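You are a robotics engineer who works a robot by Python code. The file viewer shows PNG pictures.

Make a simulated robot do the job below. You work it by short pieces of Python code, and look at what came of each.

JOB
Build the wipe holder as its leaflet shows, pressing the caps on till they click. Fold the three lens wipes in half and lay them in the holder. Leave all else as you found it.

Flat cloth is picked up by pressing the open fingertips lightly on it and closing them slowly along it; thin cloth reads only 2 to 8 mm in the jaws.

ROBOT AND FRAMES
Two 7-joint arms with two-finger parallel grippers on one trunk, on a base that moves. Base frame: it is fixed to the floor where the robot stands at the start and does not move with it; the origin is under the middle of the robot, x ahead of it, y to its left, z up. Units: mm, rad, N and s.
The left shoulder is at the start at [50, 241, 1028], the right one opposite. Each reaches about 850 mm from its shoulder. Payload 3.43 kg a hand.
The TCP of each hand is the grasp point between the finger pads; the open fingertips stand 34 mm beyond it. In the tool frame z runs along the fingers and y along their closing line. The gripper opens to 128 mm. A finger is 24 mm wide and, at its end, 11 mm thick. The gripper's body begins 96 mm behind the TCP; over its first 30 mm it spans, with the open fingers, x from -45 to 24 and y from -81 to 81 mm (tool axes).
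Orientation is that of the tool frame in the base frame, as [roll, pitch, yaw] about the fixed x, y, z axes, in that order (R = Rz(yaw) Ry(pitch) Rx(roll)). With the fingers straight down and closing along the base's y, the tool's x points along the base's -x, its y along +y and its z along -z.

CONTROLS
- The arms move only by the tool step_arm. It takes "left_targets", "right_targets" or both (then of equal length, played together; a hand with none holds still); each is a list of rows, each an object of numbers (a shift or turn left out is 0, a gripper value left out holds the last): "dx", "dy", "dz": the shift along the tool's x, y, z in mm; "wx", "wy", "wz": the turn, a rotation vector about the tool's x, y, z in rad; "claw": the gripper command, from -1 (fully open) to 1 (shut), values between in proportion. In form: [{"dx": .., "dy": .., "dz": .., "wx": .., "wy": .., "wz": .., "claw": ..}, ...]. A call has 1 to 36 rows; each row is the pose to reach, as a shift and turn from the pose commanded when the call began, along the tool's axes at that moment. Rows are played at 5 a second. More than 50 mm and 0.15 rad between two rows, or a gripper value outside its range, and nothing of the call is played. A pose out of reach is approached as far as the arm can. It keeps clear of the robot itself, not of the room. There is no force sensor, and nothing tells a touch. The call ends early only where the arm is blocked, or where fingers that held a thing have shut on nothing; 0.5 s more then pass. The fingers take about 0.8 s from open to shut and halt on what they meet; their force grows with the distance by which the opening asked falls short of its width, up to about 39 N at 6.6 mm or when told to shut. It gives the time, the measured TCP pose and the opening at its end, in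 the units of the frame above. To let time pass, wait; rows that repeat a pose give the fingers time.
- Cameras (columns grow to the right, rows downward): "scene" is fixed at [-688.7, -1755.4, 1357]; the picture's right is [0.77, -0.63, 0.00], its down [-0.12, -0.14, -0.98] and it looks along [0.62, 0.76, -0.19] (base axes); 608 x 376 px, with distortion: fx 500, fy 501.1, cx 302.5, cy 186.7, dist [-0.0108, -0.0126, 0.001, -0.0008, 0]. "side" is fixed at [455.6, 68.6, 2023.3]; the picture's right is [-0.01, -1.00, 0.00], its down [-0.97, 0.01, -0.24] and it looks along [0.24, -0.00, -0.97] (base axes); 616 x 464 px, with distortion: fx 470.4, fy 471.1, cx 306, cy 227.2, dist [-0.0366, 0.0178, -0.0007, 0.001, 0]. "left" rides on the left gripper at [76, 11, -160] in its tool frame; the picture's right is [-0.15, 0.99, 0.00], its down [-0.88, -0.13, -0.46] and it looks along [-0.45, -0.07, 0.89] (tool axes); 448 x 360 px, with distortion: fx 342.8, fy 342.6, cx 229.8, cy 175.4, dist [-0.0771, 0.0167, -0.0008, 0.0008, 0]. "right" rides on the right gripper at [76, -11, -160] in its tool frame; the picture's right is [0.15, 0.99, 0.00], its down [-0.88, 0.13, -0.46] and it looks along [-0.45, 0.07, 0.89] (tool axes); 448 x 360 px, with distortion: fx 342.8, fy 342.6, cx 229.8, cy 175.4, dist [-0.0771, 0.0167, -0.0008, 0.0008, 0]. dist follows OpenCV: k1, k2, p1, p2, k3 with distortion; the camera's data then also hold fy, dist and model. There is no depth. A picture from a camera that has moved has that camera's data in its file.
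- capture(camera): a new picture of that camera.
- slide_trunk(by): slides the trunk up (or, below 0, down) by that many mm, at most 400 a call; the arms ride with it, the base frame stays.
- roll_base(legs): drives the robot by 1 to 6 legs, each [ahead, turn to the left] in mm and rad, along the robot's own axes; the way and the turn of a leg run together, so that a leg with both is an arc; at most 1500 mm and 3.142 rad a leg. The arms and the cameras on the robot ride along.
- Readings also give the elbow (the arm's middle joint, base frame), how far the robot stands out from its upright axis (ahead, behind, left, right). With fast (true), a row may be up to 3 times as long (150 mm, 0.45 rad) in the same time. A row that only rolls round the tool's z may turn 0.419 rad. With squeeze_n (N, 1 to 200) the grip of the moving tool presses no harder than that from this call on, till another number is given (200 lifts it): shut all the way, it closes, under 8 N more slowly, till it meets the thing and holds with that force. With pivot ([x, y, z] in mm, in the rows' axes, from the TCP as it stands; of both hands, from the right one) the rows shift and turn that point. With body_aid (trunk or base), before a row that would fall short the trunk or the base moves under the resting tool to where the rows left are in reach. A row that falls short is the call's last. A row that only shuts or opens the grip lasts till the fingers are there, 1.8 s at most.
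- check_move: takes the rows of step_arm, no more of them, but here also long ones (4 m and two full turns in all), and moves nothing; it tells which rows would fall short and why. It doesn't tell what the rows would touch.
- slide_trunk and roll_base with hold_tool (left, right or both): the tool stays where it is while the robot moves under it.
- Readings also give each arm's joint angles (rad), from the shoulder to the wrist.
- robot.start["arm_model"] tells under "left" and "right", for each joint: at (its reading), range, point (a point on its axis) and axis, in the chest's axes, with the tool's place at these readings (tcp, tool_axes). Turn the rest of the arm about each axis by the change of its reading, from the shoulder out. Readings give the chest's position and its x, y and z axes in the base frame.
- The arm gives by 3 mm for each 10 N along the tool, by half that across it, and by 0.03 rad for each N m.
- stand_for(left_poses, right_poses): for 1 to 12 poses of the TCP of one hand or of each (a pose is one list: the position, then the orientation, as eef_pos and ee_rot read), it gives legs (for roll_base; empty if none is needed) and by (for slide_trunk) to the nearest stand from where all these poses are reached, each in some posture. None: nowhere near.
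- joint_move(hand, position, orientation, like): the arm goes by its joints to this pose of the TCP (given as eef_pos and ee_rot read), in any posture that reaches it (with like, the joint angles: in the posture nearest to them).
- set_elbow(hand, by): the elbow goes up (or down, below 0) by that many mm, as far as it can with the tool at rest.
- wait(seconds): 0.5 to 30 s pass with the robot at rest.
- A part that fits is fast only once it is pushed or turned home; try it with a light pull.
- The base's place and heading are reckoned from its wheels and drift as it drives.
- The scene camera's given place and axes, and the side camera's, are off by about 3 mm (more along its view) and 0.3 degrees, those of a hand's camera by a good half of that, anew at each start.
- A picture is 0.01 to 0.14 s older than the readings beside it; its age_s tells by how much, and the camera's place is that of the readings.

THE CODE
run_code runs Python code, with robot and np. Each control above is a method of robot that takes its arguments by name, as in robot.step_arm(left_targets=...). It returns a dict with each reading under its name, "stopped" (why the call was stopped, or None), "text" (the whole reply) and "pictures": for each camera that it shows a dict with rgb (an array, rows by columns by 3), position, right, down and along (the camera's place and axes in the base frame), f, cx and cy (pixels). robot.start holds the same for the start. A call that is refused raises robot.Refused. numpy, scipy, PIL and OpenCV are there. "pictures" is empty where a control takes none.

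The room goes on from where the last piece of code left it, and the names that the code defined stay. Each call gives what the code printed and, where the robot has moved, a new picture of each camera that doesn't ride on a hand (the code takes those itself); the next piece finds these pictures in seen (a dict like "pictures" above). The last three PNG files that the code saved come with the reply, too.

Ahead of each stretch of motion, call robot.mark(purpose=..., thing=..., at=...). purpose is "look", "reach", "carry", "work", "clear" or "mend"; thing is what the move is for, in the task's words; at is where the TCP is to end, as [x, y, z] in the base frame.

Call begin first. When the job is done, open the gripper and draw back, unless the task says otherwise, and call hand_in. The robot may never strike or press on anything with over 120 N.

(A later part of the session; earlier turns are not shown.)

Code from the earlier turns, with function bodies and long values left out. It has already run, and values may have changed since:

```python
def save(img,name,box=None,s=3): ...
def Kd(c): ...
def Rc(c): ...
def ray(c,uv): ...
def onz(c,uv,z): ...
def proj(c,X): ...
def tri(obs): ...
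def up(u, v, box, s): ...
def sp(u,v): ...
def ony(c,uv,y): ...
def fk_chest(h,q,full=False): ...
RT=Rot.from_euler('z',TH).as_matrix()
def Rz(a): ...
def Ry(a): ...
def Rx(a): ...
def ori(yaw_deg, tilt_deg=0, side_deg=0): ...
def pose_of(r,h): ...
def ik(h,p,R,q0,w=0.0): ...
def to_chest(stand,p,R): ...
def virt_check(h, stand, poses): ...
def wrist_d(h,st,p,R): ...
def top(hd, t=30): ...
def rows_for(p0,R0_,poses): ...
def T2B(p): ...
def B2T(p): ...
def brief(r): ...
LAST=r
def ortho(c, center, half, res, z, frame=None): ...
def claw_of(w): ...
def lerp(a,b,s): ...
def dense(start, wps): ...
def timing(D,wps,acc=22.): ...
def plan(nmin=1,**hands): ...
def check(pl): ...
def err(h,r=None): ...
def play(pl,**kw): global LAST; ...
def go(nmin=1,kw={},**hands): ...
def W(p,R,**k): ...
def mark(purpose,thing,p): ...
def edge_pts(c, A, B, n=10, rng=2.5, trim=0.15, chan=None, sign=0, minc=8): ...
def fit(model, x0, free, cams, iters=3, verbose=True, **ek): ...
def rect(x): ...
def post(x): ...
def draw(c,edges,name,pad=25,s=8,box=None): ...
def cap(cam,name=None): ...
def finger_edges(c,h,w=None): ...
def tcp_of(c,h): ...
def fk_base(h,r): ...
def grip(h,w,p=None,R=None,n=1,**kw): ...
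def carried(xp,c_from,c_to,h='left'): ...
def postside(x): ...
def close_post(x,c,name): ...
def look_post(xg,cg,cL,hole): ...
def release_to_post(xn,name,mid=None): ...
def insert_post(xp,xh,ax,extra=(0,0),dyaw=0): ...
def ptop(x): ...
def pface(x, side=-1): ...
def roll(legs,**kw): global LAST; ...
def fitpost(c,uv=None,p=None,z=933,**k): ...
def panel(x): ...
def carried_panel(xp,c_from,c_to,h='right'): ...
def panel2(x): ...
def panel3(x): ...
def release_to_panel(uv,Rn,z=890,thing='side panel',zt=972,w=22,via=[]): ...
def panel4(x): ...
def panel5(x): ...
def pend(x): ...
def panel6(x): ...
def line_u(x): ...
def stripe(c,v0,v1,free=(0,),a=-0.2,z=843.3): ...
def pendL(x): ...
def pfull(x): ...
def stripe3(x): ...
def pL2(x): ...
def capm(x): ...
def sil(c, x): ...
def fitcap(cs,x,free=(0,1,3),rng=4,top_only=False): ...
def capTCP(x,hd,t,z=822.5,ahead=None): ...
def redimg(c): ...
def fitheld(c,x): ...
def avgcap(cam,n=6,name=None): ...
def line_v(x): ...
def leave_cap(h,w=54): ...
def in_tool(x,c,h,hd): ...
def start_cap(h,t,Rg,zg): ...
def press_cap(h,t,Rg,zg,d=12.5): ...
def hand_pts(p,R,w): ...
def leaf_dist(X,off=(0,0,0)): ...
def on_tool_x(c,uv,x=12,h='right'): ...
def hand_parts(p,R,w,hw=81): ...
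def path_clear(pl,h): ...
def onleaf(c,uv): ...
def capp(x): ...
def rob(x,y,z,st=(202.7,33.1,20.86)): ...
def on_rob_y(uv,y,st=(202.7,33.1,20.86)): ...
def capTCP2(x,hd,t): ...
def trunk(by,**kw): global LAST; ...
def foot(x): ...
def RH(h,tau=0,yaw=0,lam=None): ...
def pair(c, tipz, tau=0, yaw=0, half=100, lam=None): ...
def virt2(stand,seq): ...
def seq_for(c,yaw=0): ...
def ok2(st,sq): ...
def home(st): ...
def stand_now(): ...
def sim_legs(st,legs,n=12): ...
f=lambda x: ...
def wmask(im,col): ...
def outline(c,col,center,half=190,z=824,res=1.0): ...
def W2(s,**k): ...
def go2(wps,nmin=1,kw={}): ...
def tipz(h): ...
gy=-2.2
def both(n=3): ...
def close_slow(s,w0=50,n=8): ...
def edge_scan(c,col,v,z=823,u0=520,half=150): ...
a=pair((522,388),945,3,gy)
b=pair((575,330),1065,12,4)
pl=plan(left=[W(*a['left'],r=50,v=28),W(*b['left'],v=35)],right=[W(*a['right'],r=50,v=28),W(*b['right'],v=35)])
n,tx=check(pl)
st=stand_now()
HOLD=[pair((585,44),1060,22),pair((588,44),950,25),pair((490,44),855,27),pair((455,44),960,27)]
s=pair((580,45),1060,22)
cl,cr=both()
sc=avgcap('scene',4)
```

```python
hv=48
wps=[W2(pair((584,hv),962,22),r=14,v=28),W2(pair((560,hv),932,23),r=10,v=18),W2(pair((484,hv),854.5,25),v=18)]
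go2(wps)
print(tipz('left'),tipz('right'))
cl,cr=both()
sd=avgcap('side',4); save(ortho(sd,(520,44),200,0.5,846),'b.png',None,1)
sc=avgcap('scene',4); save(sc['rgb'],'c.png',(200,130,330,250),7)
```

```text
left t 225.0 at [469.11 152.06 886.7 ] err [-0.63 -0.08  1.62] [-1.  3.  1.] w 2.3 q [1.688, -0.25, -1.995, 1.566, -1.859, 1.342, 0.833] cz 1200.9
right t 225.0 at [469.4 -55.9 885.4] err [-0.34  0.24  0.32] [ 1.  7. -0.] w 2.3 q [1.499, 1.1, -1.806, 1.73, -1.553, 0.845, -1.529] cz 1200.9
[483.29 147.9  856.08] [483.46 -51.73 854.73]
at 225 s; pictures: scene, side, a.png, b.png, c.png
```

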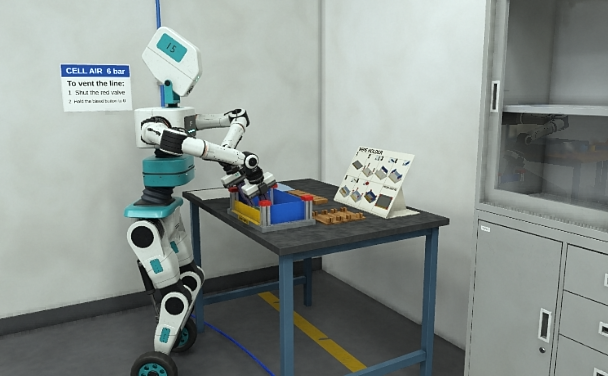

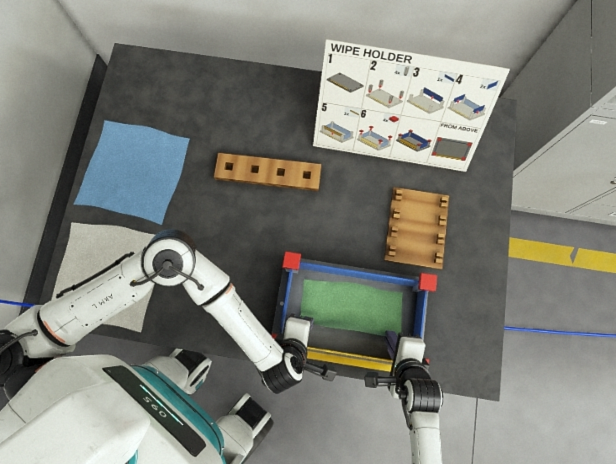

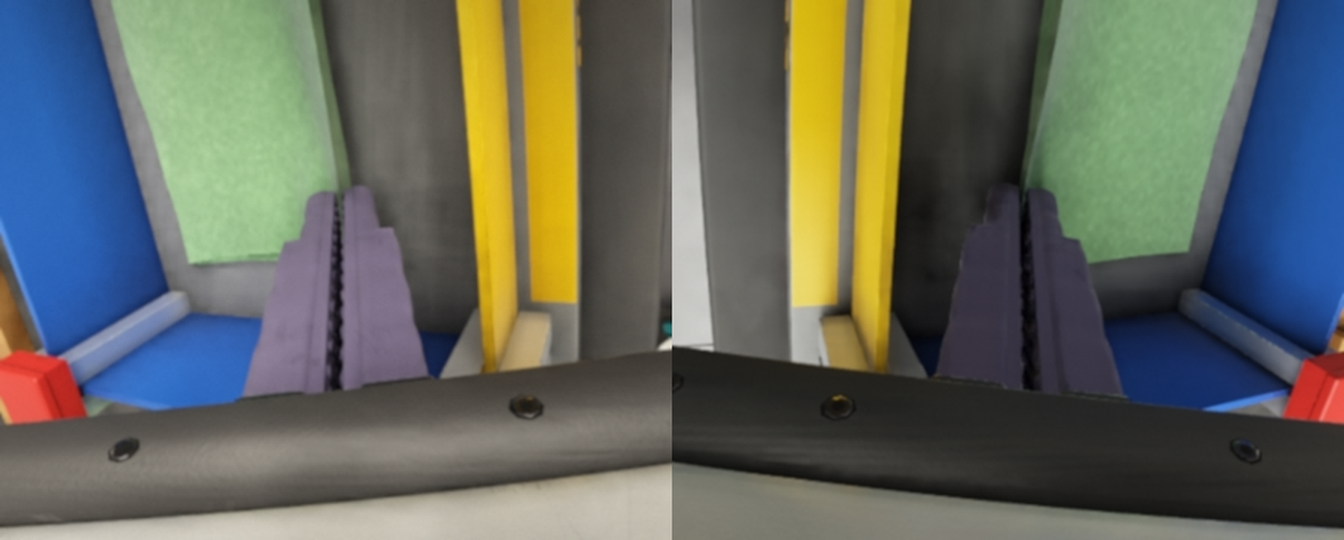

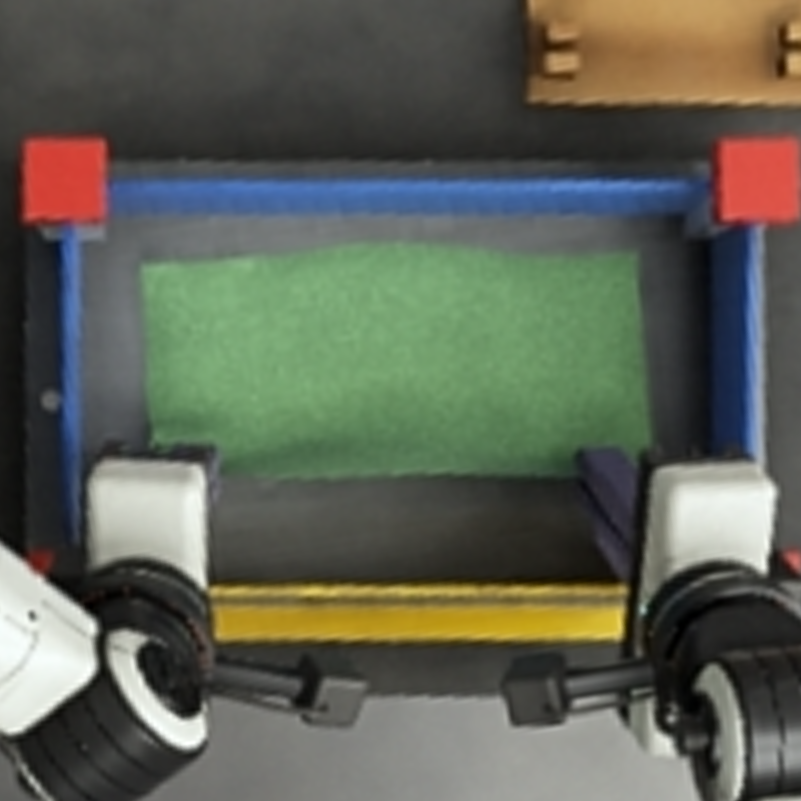

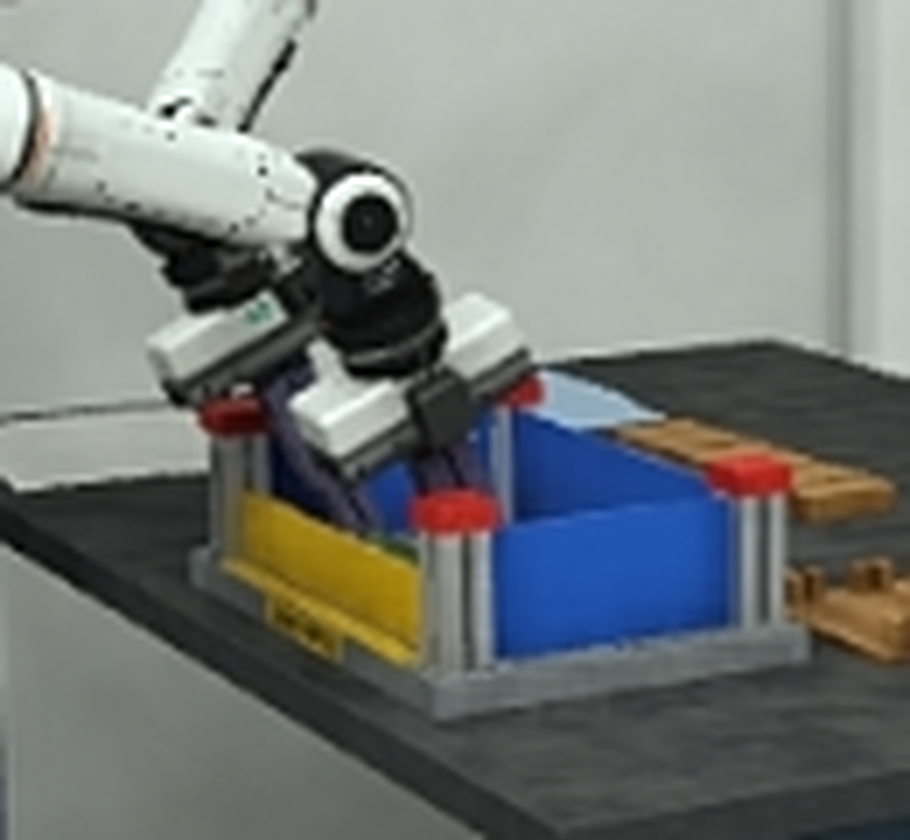

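```python
def release(u_e,z_e,tau=25,w=22,hv=48,zup=985):
    s=pair((u_e,hv),z_e,tau)
    mark('clear','lens wipe',pair((u_e-14,hv+10),zup,18)['left'][0])
    play({h:[(T2B(s[h][0]),RT@s[h][1],claw_of(w))] for h in s})
    return go2([W2(pair((u_e-17,hv),z_e+38,tau),r=15,v=18),W2(pair((u_e+10,hv+10),zup,15),v=35)])
release(484,854.5)
cl,cr=both()
sd=avgcap('side',4); save(ortho(sd,(520,44),200,0.5,846),'b.png',None,1)
save(np.hstack([ortho(c,(520,48),(110,170),0.5,846) for c in (cl,cr)]),'c.png',None,1)
```

```text
left t 225.8 at [468.68 152.19 884.1 ] err [-1.06  0.05 -0.98] [-1.  2.  1.] w 22.3 q [1.684, -0.251, -2.0, 1.564, -1.864, 1.34, 0.838] cz 1200.8
right t 225.8 at [469.97 -56.31 885.5 ] err [ 0.23 -0.17  0.42] [-4. -1.  1.] w 22.3 q [1.499, 1.103, -1.806, 1.737, -1.564, 0.838, -1.525] cz 1200.8
left t 227.7 at [ 484.34  162.14 1018.  ] err [-0.92  0.    0.4 ] [-2.  2. -3.] w 22.3 q [1.855, -0.033, -1.705, 1.621, -1.578, 1.457, 0.59] cz 1200.2
right t 227.7 at [ 485.02  -45.75 1017.8 ] err [-0.24  0.39  0.2 ] [-1.  0. -4.] w 22.3 q [1.772, 0.965, -1.71, 1.635, -1.368, 1.316, -1.461] cz 1200.2
at 228 s; pictures: scene, side, a.png, b.png, c.png
```

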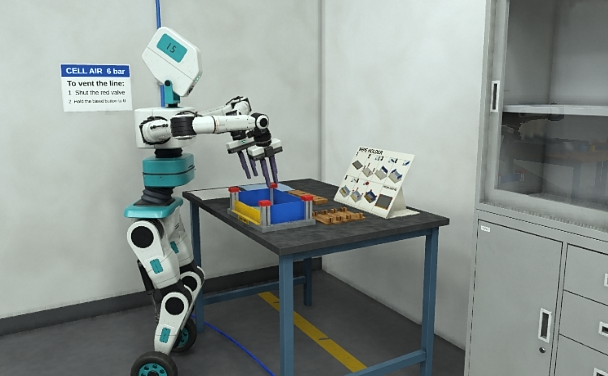

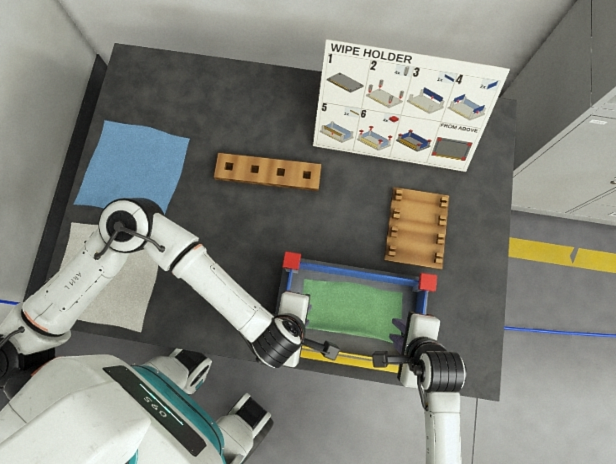

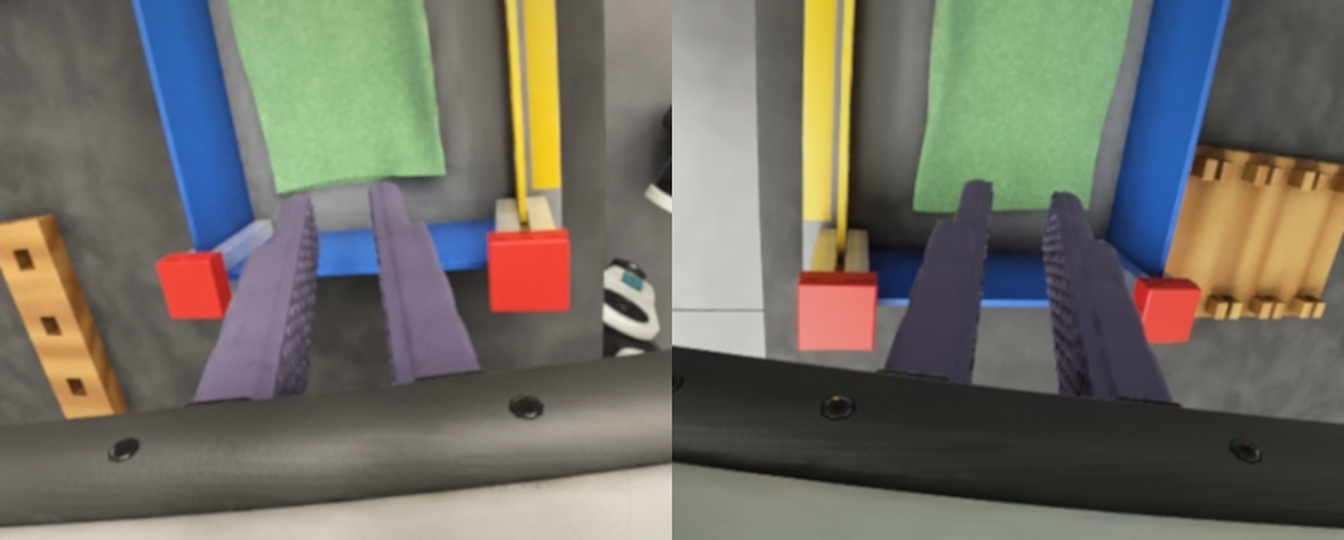

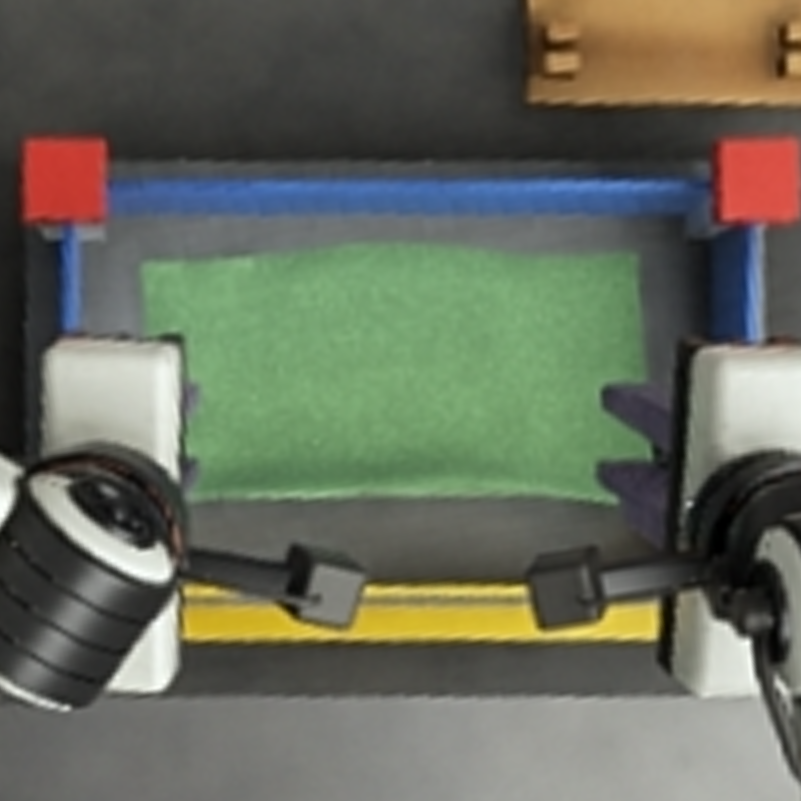

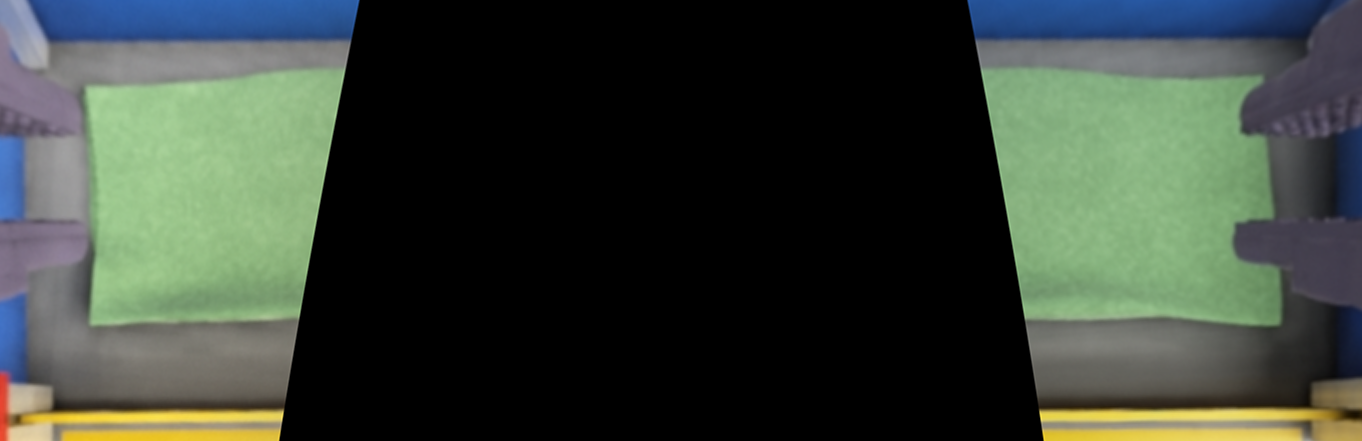

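```python
def rel_pair(c,z,tau,yaw,st_from,st_to,half=100):
    # the pair pose that, after the base has gone from st_from to st_to, lands on (c,yaw)
    d=st_from[2]-st_to[2]
    c2=np.array([st_from[0],st_from[1],0])+Rz(np.radians(d))@np.array([c[0]-st_to[0],c[1]-st_to[1],0])
    return pair(c2,z,tau,yaw+d,half)
st=stand_now(); stw=(st[0],st[1],3,1200)
wc=(514,680); wy=0.6
print([ (hd,ok2((st[0],st[1],hd,1200),[home((st[0],st[1],hd)),pair(wc,890,0,wy),pair(wc,822,0,wy),pair((540,640),1000,5)])) for hd in (-3,0,3,6,9)])
pre=rel_pair(wc,895,0,wy,st,stw)
mid=pair((575,330),980,4,-24)
pl=plan(left=[W(*mid['left'],r=70,w=50),W(*pre['left'],w=50)],right=[W(*mid['right'],r=70,w=50),W(*pre['right'],w=50)])
n,tx=check(pl); print(n,tx)
for k in range(n): print((B2T(pl['left'][k][0]+34*pl['left'][k][1][:,2])).round(0),B2T(pl['right'][k][0]+34*pl['right'][k][1][:,2]).round(0))
```

```text
[(-3, True), (0, True), (3, True), (6, True), (9, True)]
12 every row is in reach
[501. 173. 985.] [496. -26. 985.]
[515. 204. 984.] [501.   9. 984.]
[533. 241. 983.] [507.  50. 983.]
[550. 278. 983.] [513.  91. 983.]
[567. 315. 982.] [519. 132. 982.]
[584. 353. 981.] [525. 173. 981.]
[600. 390. 978.] [530. 214. 976.]
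[614. 427. 967.] [532. 253. 964.]
[624. 463. 948.] [533. 290. 945.]
[631. 496. 923.] [532. 325. 921.]
[637. 521. 903.] [531. 352. 903.]
[639. 532. 895.] [531. 364. 895.]
at 228 s; pictures: scene, side
```

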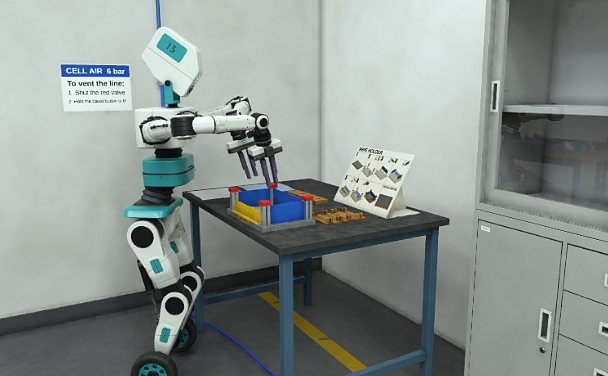

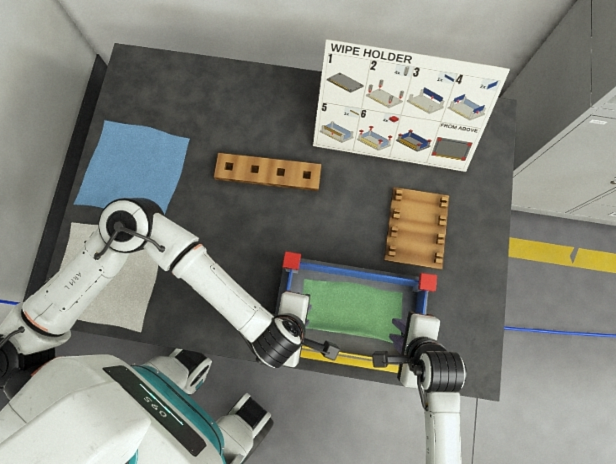

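```python
mark('reach','white lens wipe',pair(wc,822,0,wy)['left'][0])
play(pl)
roll([[0,float(np.radians(3-stand_now()[2]))]])
print(stand_now(),tipz('left'),tipz('right'))
cl,cr=both(4)
save(np.hstack([ortho(c,(520,680),200,0.6,823) for c in (cl,cr)]),'b.png',None,1)
sd=avgcap('side',4); save(ortho(sd,(520,44),200,0.5,846),'c.png',None,1)
```

```text
left t 230.5 at [641.09 536.02 928.8 ] err [-0.37  0.15  0.05] [-1. -1. -3.] w 49.1 q [1.672, 1.342, -1.815, 2.101, -1.531, 1.354, -0.873] cz 1200.9
right t 230.5 at [528.33 360.76 928.3 ] err [-0.54  0.14 -0.45] [-4. -2.  1.] w 49.3 q [1.682, -0.04, -1.798, 1.628, -1.489, 1.216, 0.119] cz 1200.9
None [234.5, 413.1, -0.128] chest [ 162.41  445.32 1200.9 ] hd 2.379046621572274 L [516.81 779.71 928.6 ] R [515.92 572.05 928.4 ] [440.0, 280.0, 600.0, 290.0]
[ 162.41  445.32    2.38 1200.9 ] [516.81 775.64 894.84] [516.11 576.19 894.65]
at 233 s; pictures: scene, side, a.png, b.png, c.png
```

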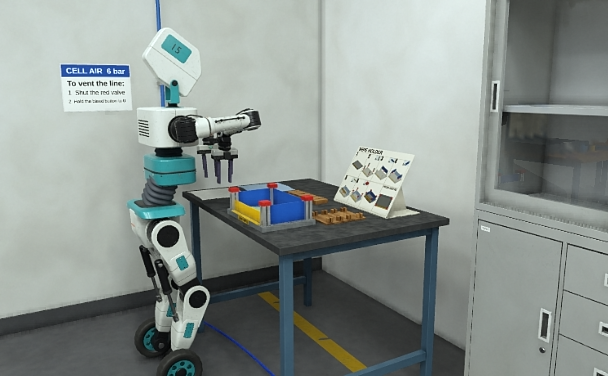

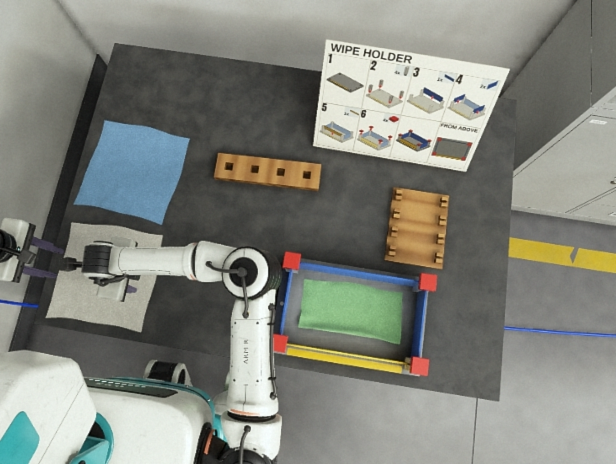

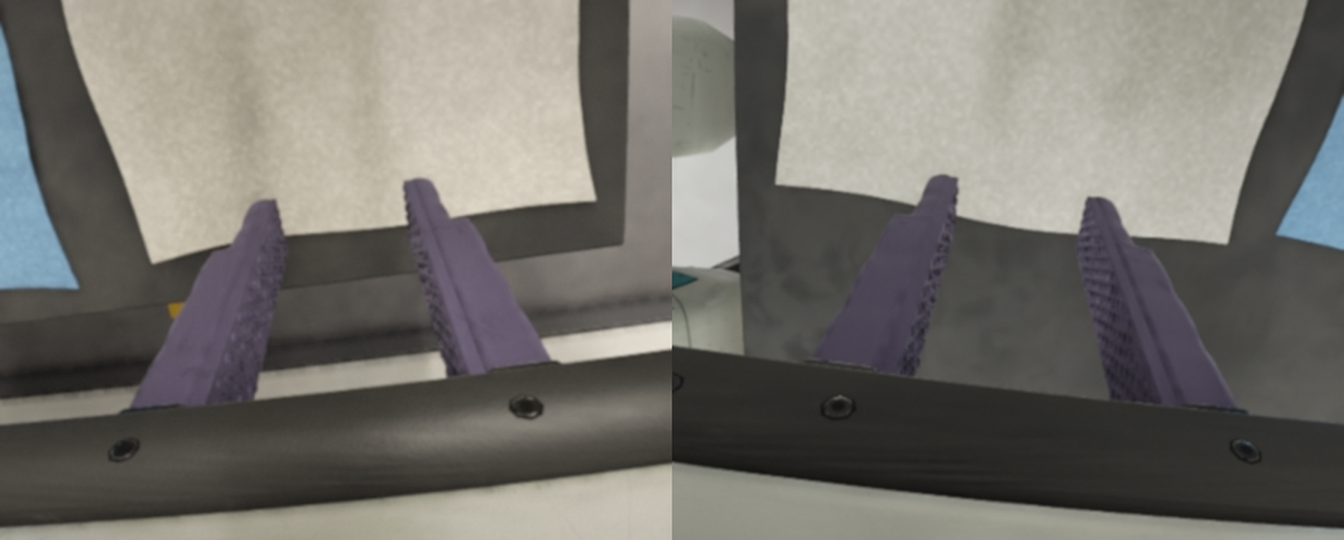

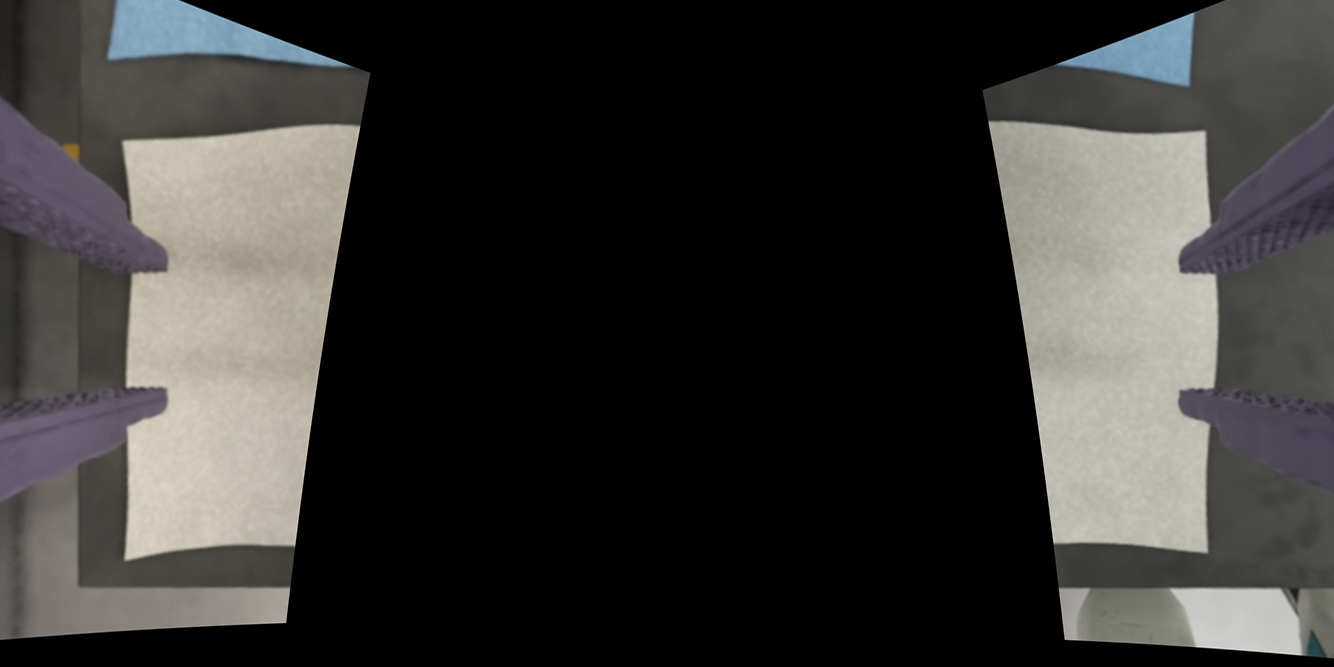

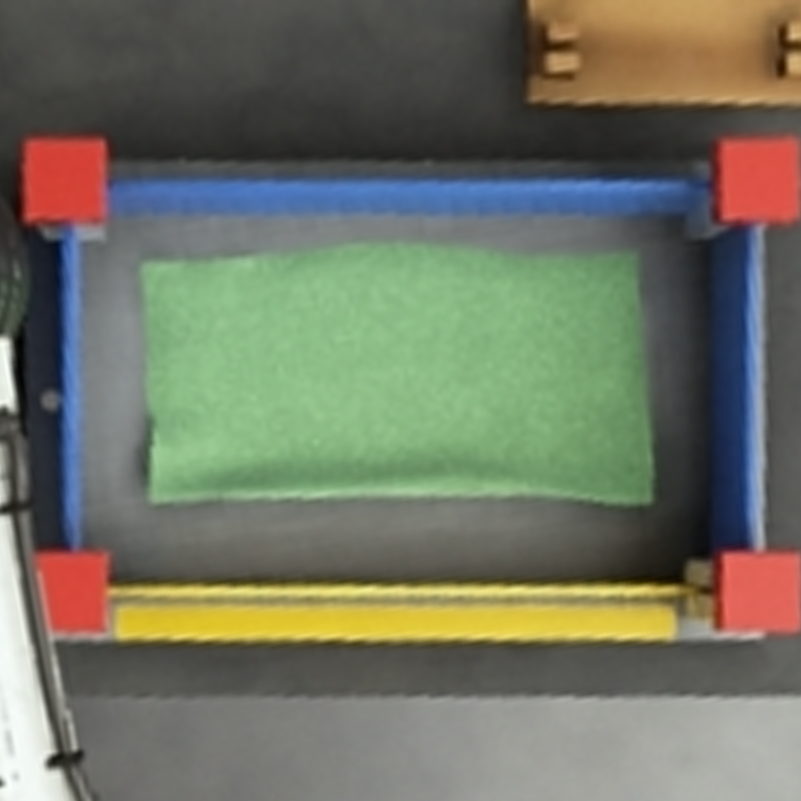

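```python
def touch(c,yaw,z=821.3):
    s=pair(c,z,0,yaw)
    go2([W2(pair(c,831,0,yaw),v=30),W2(s,v=5)])
    lag=[tipz(h)[2]-z for h in ('left','right')]; print(tipz('left'),tipz('right'),lag)
    return s,lag
wc=(515.5,677); wy=0.65
s3,lag=touch(wc,wy)
if all(0.9<l<3.3 for l in lag):
    mark('work','white lens wipe',s3['left'][0])
    close_slow(s3)
cl,cr=both()
for h,c in (('left',cl),('right',cr)):
    tp=tipz(h); e=edge_scan(c,'white',tp[1],half=130); print(h,tp,e,'near',tp[0]-e[0],'far',e[1]-tp[0])
save(np.hstack([ortho(c,(520,680),200,0.6,823) for c in (cl,cr)]),'b.png',None,1)
```

```text
left t 234.0 at [514.04 781.06 856.5 ] err [-0.28 -0.07  1.45] [ 3. -2. -4.] w 49.1 q [1.508, 1.299, -1.881, 2.044, -1.667, 1.171, -0.859] cz 1201.1
right t 234.0 at [516.01 572.77 857.  ] err [-0.68 -0.09  1.95] [-2. -6. -0.] w 49.3 q [1.557, -0.073, -1.908, 1.564, -1.602, 1.115, 0.108] cz 1201.1
[514.13 777.03 822.74] [516.15 576.85 823.25] [np.float64(1.4404958606481841), np.float64(1.9450342779459788)]
left t 237.9 at [514.01 780.65 856.4 ] err [-0.31 -0.48  1.35] [ 2. -4. -3.] w 2.3 q [1.506, 1.3, -1.88, 2.047, -1.669, 1.169, -0.857] cz 1200.9
right t 237.9 at [515.89 573.46 856.8 ] err [-0.79  0.6   1.75] [-5. -0.  1.] w 2.4 q [1.555, -0.079, -1.906, 1.557, -1.595, 1.122, 0.103] cz 1200.9
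left [514.17 776.58 822.64] (np.float64(409.0), np.float64(621.5)) near 105.16577583989533 far 107.33422416010467
right [515.85 577.43 823.03] (np.float64(408.75), np.float64(624.0)) near 107.10169322973513 far 108.14830677026487
at 238 s; pictures: scene, side, a.png, b.png
```

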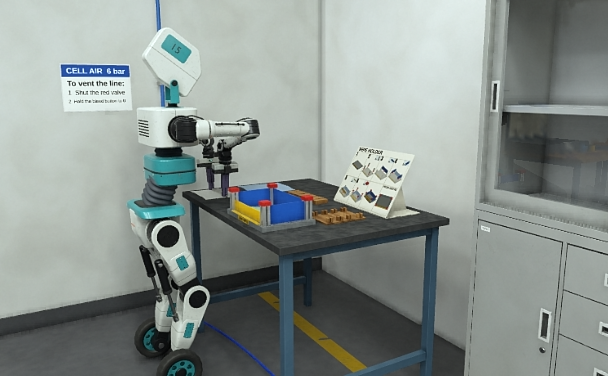

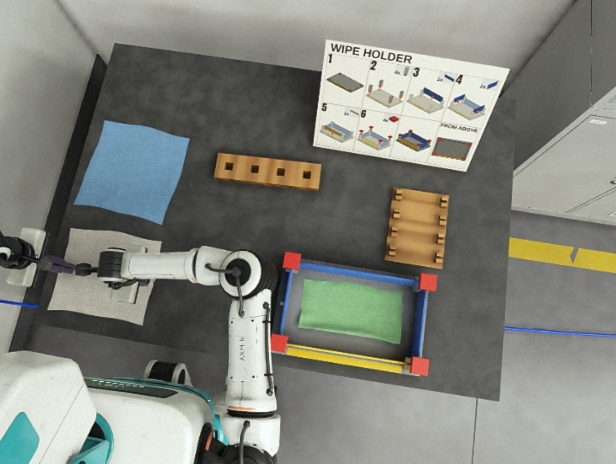

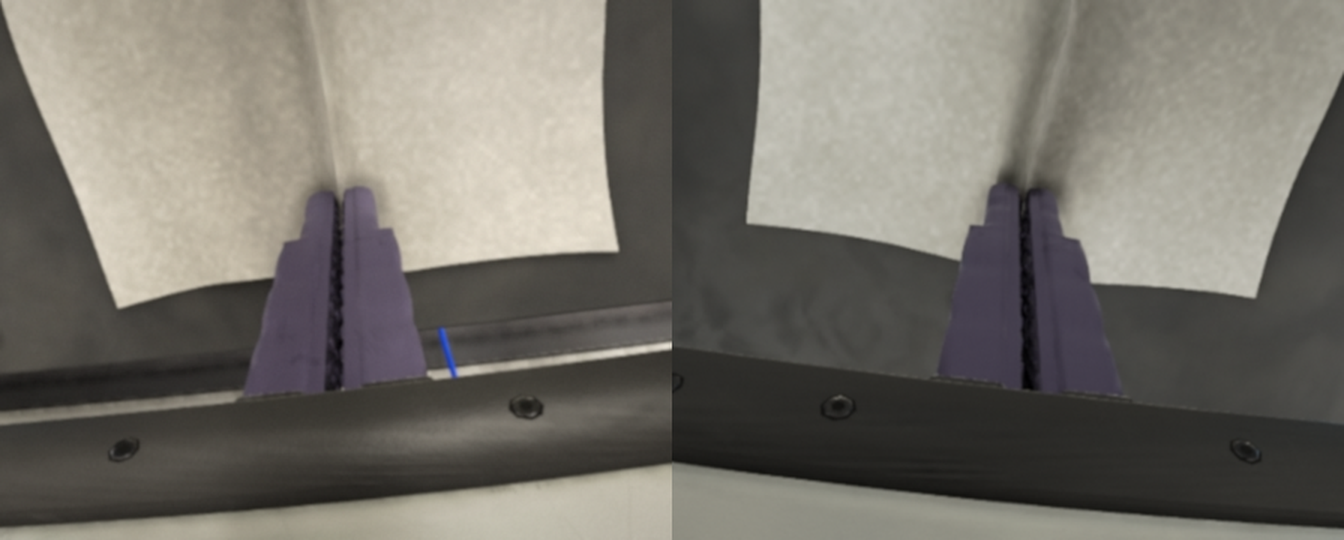

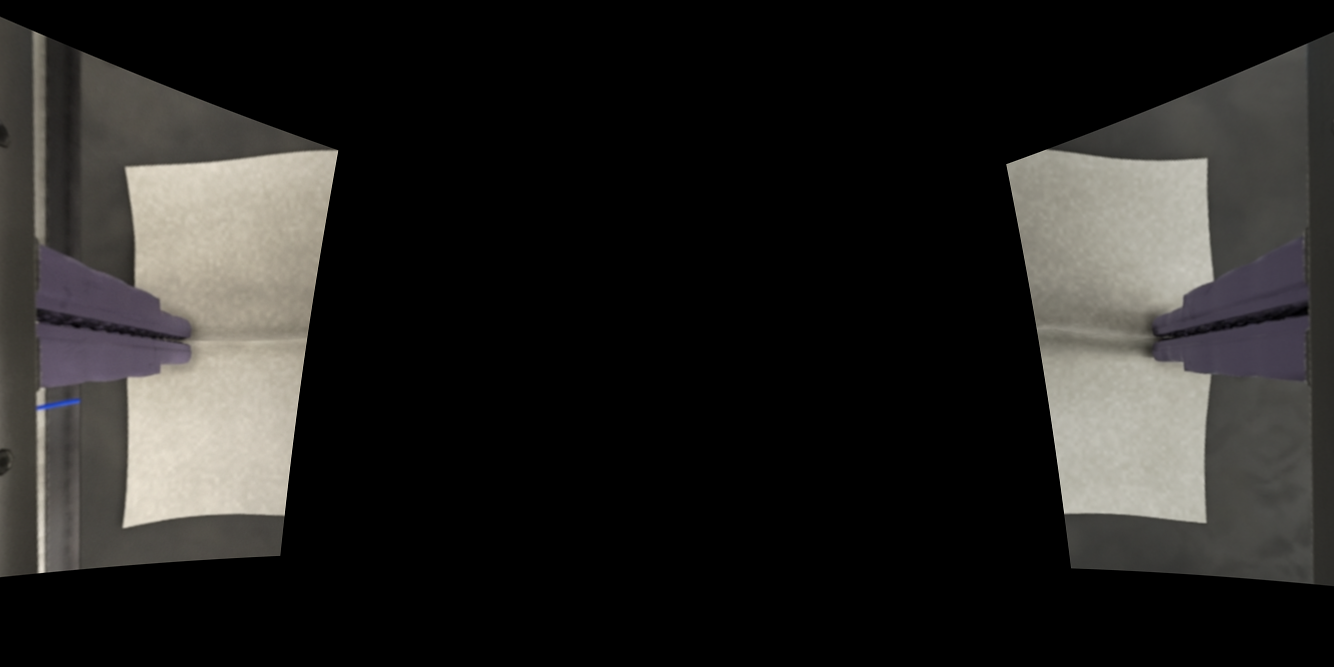

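```python
st=stand_now(); sth=(st[0],st[1],-30,1200)
end=rel_pair((580,48),1068,22,0,st,sth)
a=pair((522,672),950,2,wy); m=pair((610,570),1062,10,10)
pl=plan(left=[W(*a['left'],r=50,v=28),W(*m['left'],r=80,v=38),W(*end['left'],v=38)],right=[W(*a['right'],r=50,v=28),W(*m['right'],r=80,v=38),W(*end['right'],v=38)])
n,tx=check(pl); print(n,tx)
def seps(pl):
    return [round(float(np.linalg.norm((l[0]+34*l[1][:,2])-(r[0]+34*r[1][:,2]))),1) for l,r in zip(pl['left'],pl['right'])]
print(seps(pl))
```

```text
18 every row is in reach
[200.0, 200.1, 200.1, 200.4, 200.9, 201.7, 201.2, 199.9, 198.1, 196.1, 194.5, 193.6, 193.4, 193.8, 194.8, 196.4, 198.7, 200.0]
at 238 s; pictures: scene, side
```

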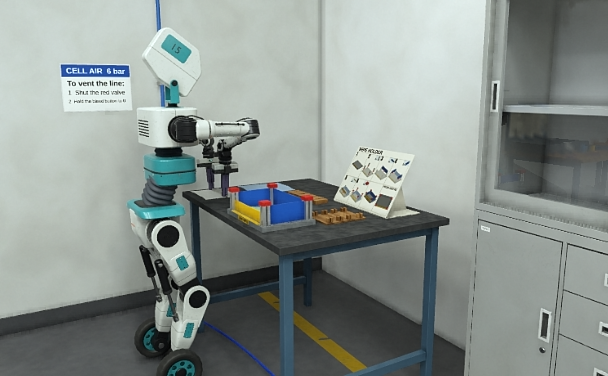

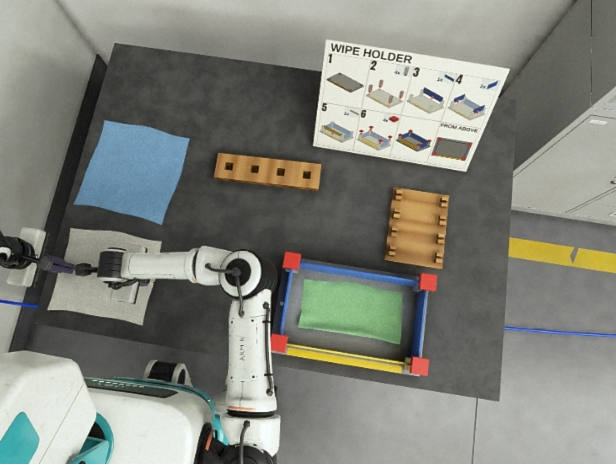

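```python
def keep_sep(pl,d=199.6):
    for k in range(len(pl['left'])):
        l,r=pl['left'][k],pl['right'][k]; e=(l[0]+34*l[1][:,2])-(r[0]+34*r[1][:,2]); L=np.linalg.norm(e); dl=e/L*(d-L)/2
        pl['left'][k]=(l[0]+dl,)+tuple(l[1:]); pl['right'][k]=(r[0]-dl,)+tuple(r[1:])
    return pl
pl=keep_sep(pl); n,tx=check(pl); print(tx,seps(pl))
assert 'every row' in tx
mark('carry','white lens wipe',pair((484,48),858,25)['left'][0])
play(pl)
sc=avgcap('scene',3); save(sc['rgb'],'c.png',(190,90,350,250),5)
assert min(LAST['left_grip_width'],LAST['right_grip_width'])>1.2
roll([[0,float(np.radians(-30.3-stand_now()[2]))]])
print(stand_now(),tipz('left'),tipz('right'))
cl,cr=both()
save(np.hstack([ortho(c,(520,44),220,0.66,939) for c in (cl,cr)]),'b.png',None,1)
```

```text
every row is in reach [199.6, 199.6, 199.6, 199.6, 199.6, 199.6, 199.6, 199.6, 199.6, 199.6, 199.6, 199.6, 199.6, 199.6, 199.6, 199.6, 199.6, 199.6]
left t 242.0 at [ 661.35  415.   1099.9 ] err [0.08 0.26 0.61] [-2.  4. -2.] w 2.2 q [1.963, 0.005, -1.665, 1.424, -1.566, 1.555, 0.333] cz 1201.1
right t 242.0 at [ 772.71  239.32 1099.7 ] err [0.04 0.1  0.41] [-0. -2.  3.] w 2.3 q [1.792, 0.766, -1.553, 1.321, -1.351, 1.388, -1.552] cz 1201.1
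None [235.2, 411.7, -0.704] chest [ 162.79  445.49 1201.1 ] hd -30.755804956132764 L [ 563.57  147.65 1099.1 ] R [ 561.87  -60.55 1099.4 ] [640.0, 280.0, 290.0, 500.0]
[ 162.79  445.49  -30.76 1201.1 ] [ 576.18  143.36 1067.82] [ 574.39  -56.64 1068.03]
at 247 s; pictures: scene, side, c.png, a.png, b.png
```

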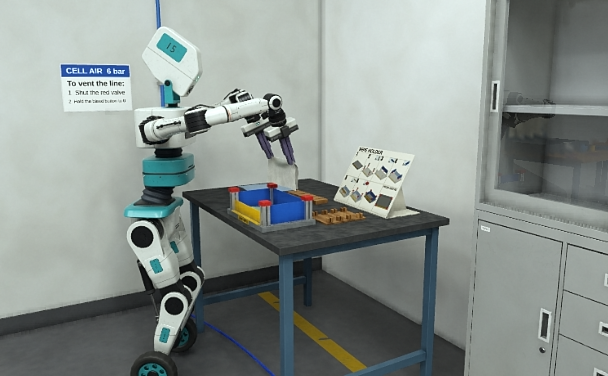

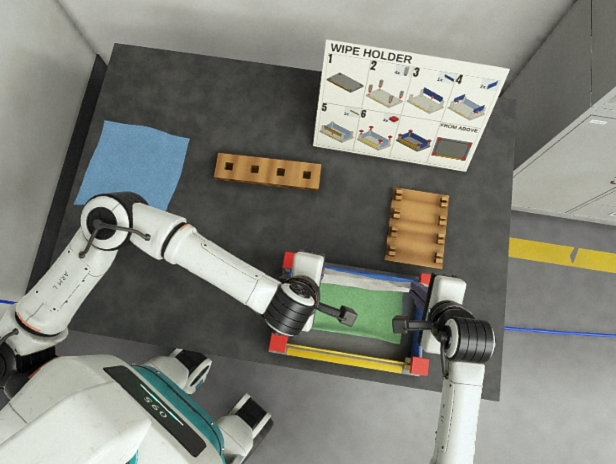

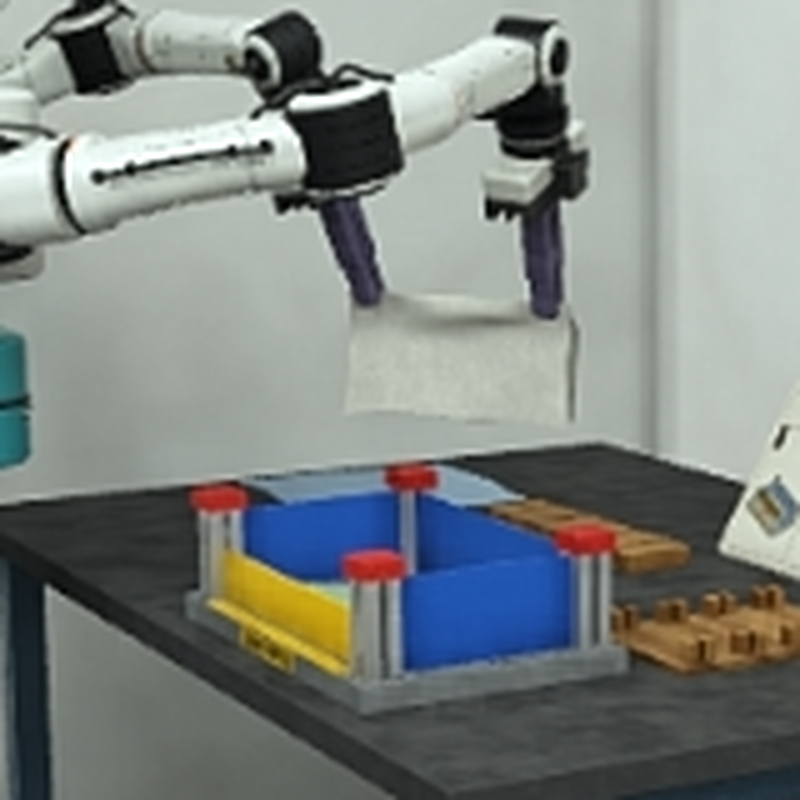

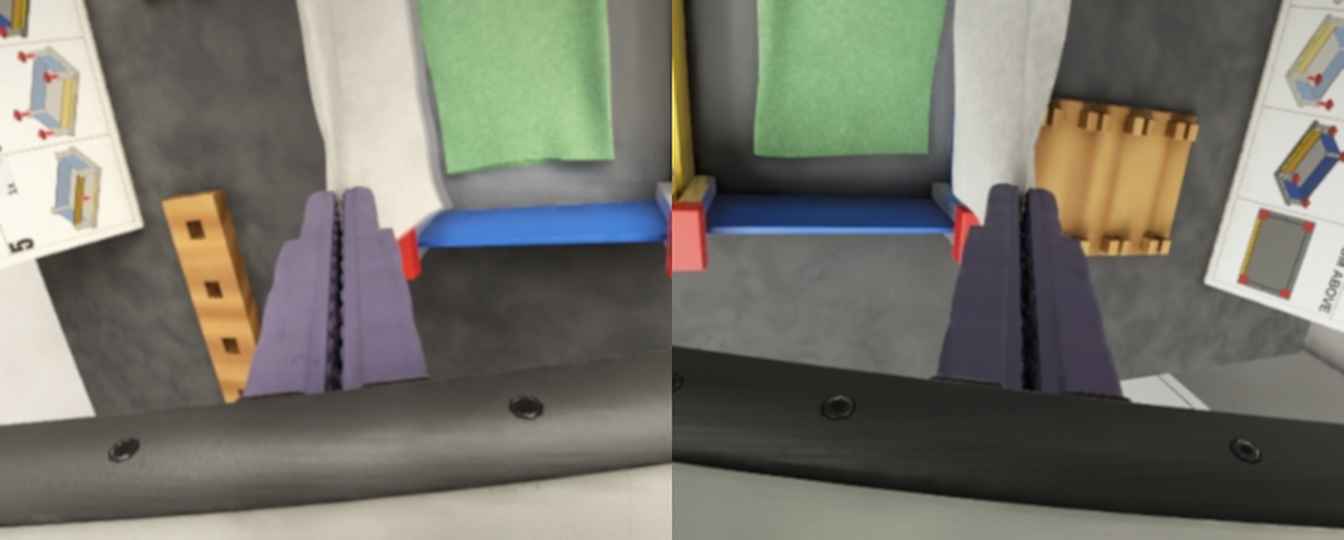

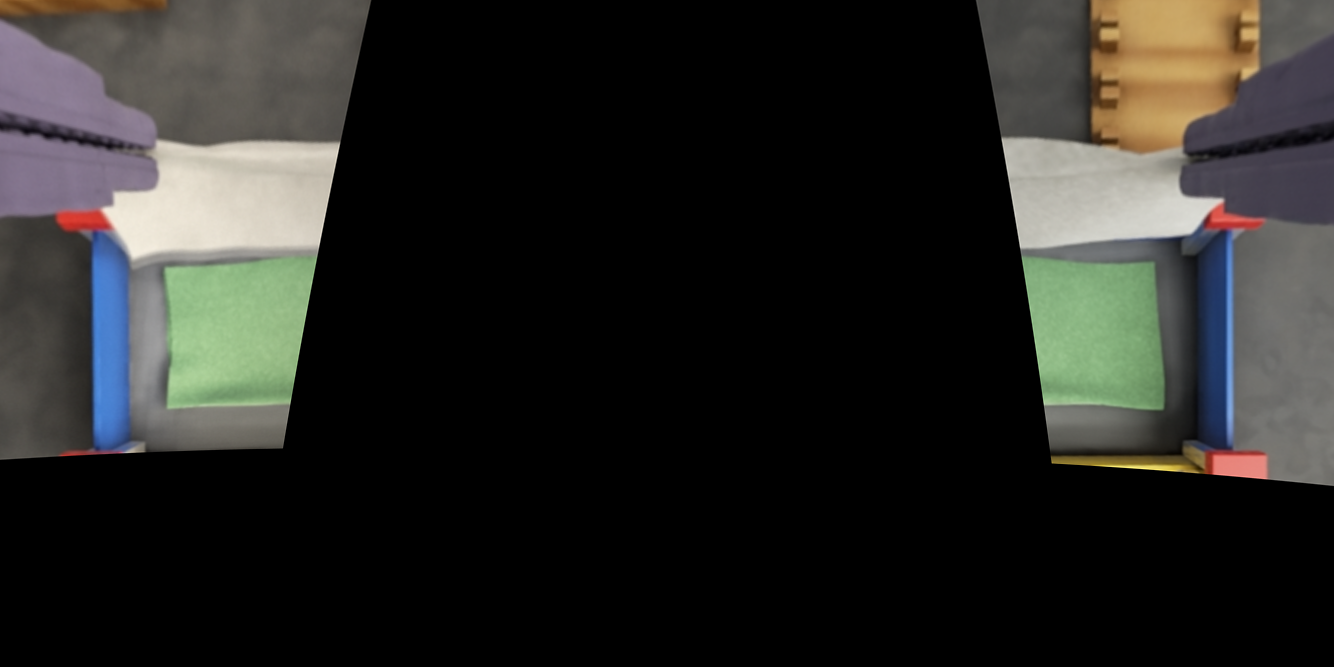

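```python
cl,cr=both()
save(np.hstack([ortho(c,(560,44),(90,170),0.5,960) for c in (cl,cr)]),'b.png',None,1)
sc=avgcap('scene',6); save(sc['rgb'],'c.png',(240,130,330,220),10)
```

```text
at 247 s; pictures: a.png, b.png, c.png
```

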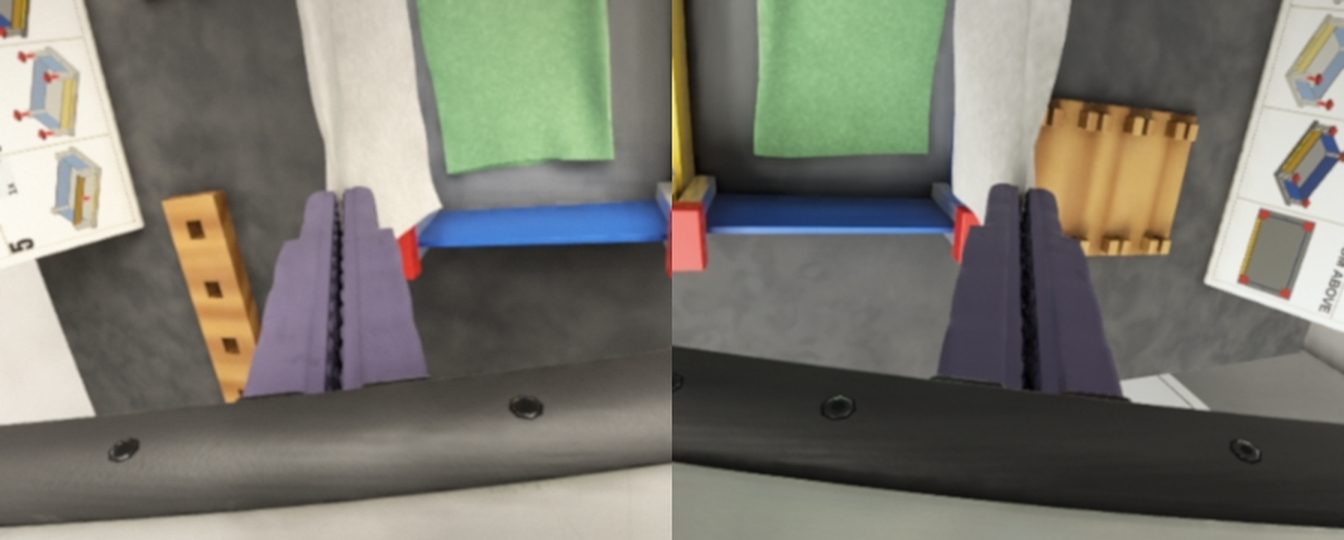

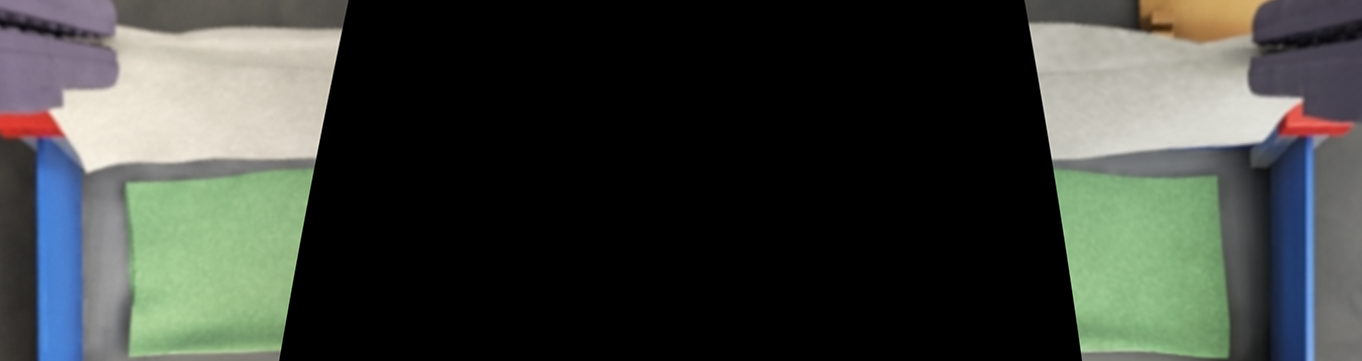

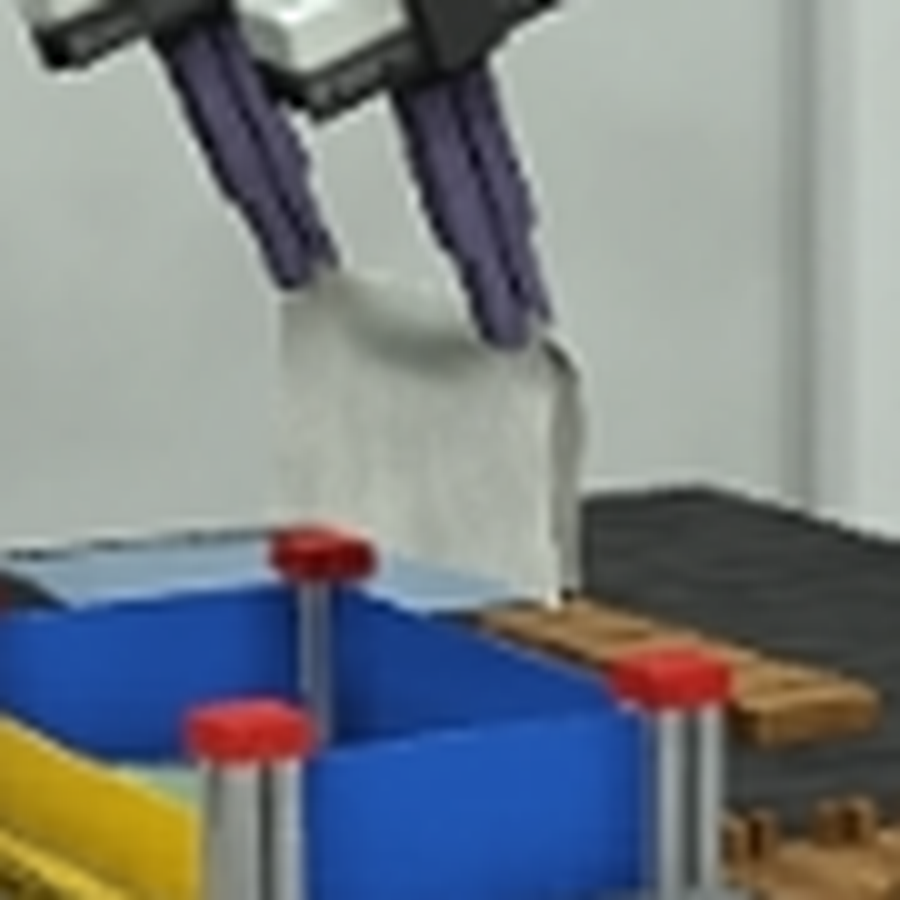

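```python
hv=47
def lay(z_e,dz,u_e=483):
    wps=[W2(pair((586,hv),963+dz,22),r=14,v=28),W2(pair((560,hv),938+dz,23),r=10,v=18),W2(pair((u_e,hv),z_e,25),v=18)]
    pl=keep_sep(plan(left=[w['left'] for w in wps],right=[w['right'] for w in wps])); n,tx=check(pl)
    assert 'every row' in tx, tx
    play(pl); print(tipz('left'),tipz('right'))
lay(860,4)
cl,cr=both()
sd=avgcap('side',4); save(ortho(sd,(520,44),200,0.5,848),'b.png',None,1)
```

```text
left t 249.9 at [468.46 150.53 890.6 ] err [-0.28 -0.41  0.02] [ 1.  3. -4.] w 2.3 q [1.648, -0.223, -1.95, 1.571, -1.899, 1.395, 0.817] cz 1201.5
right t 249.9 at [467.77 -57.7  890.5 ] err [-0.97 -0.75 -0.08] [ 3.  3. -1.] w 2.3 q [1.419, 1.107, -1.686, 1.73, -1.578, 0.892, -1.539] cz 1201.5
[482.62 146.36 859.98] [481.95 -53.47 859.89]
at 250 s; pictures: scene, side, a.png, b.png
```

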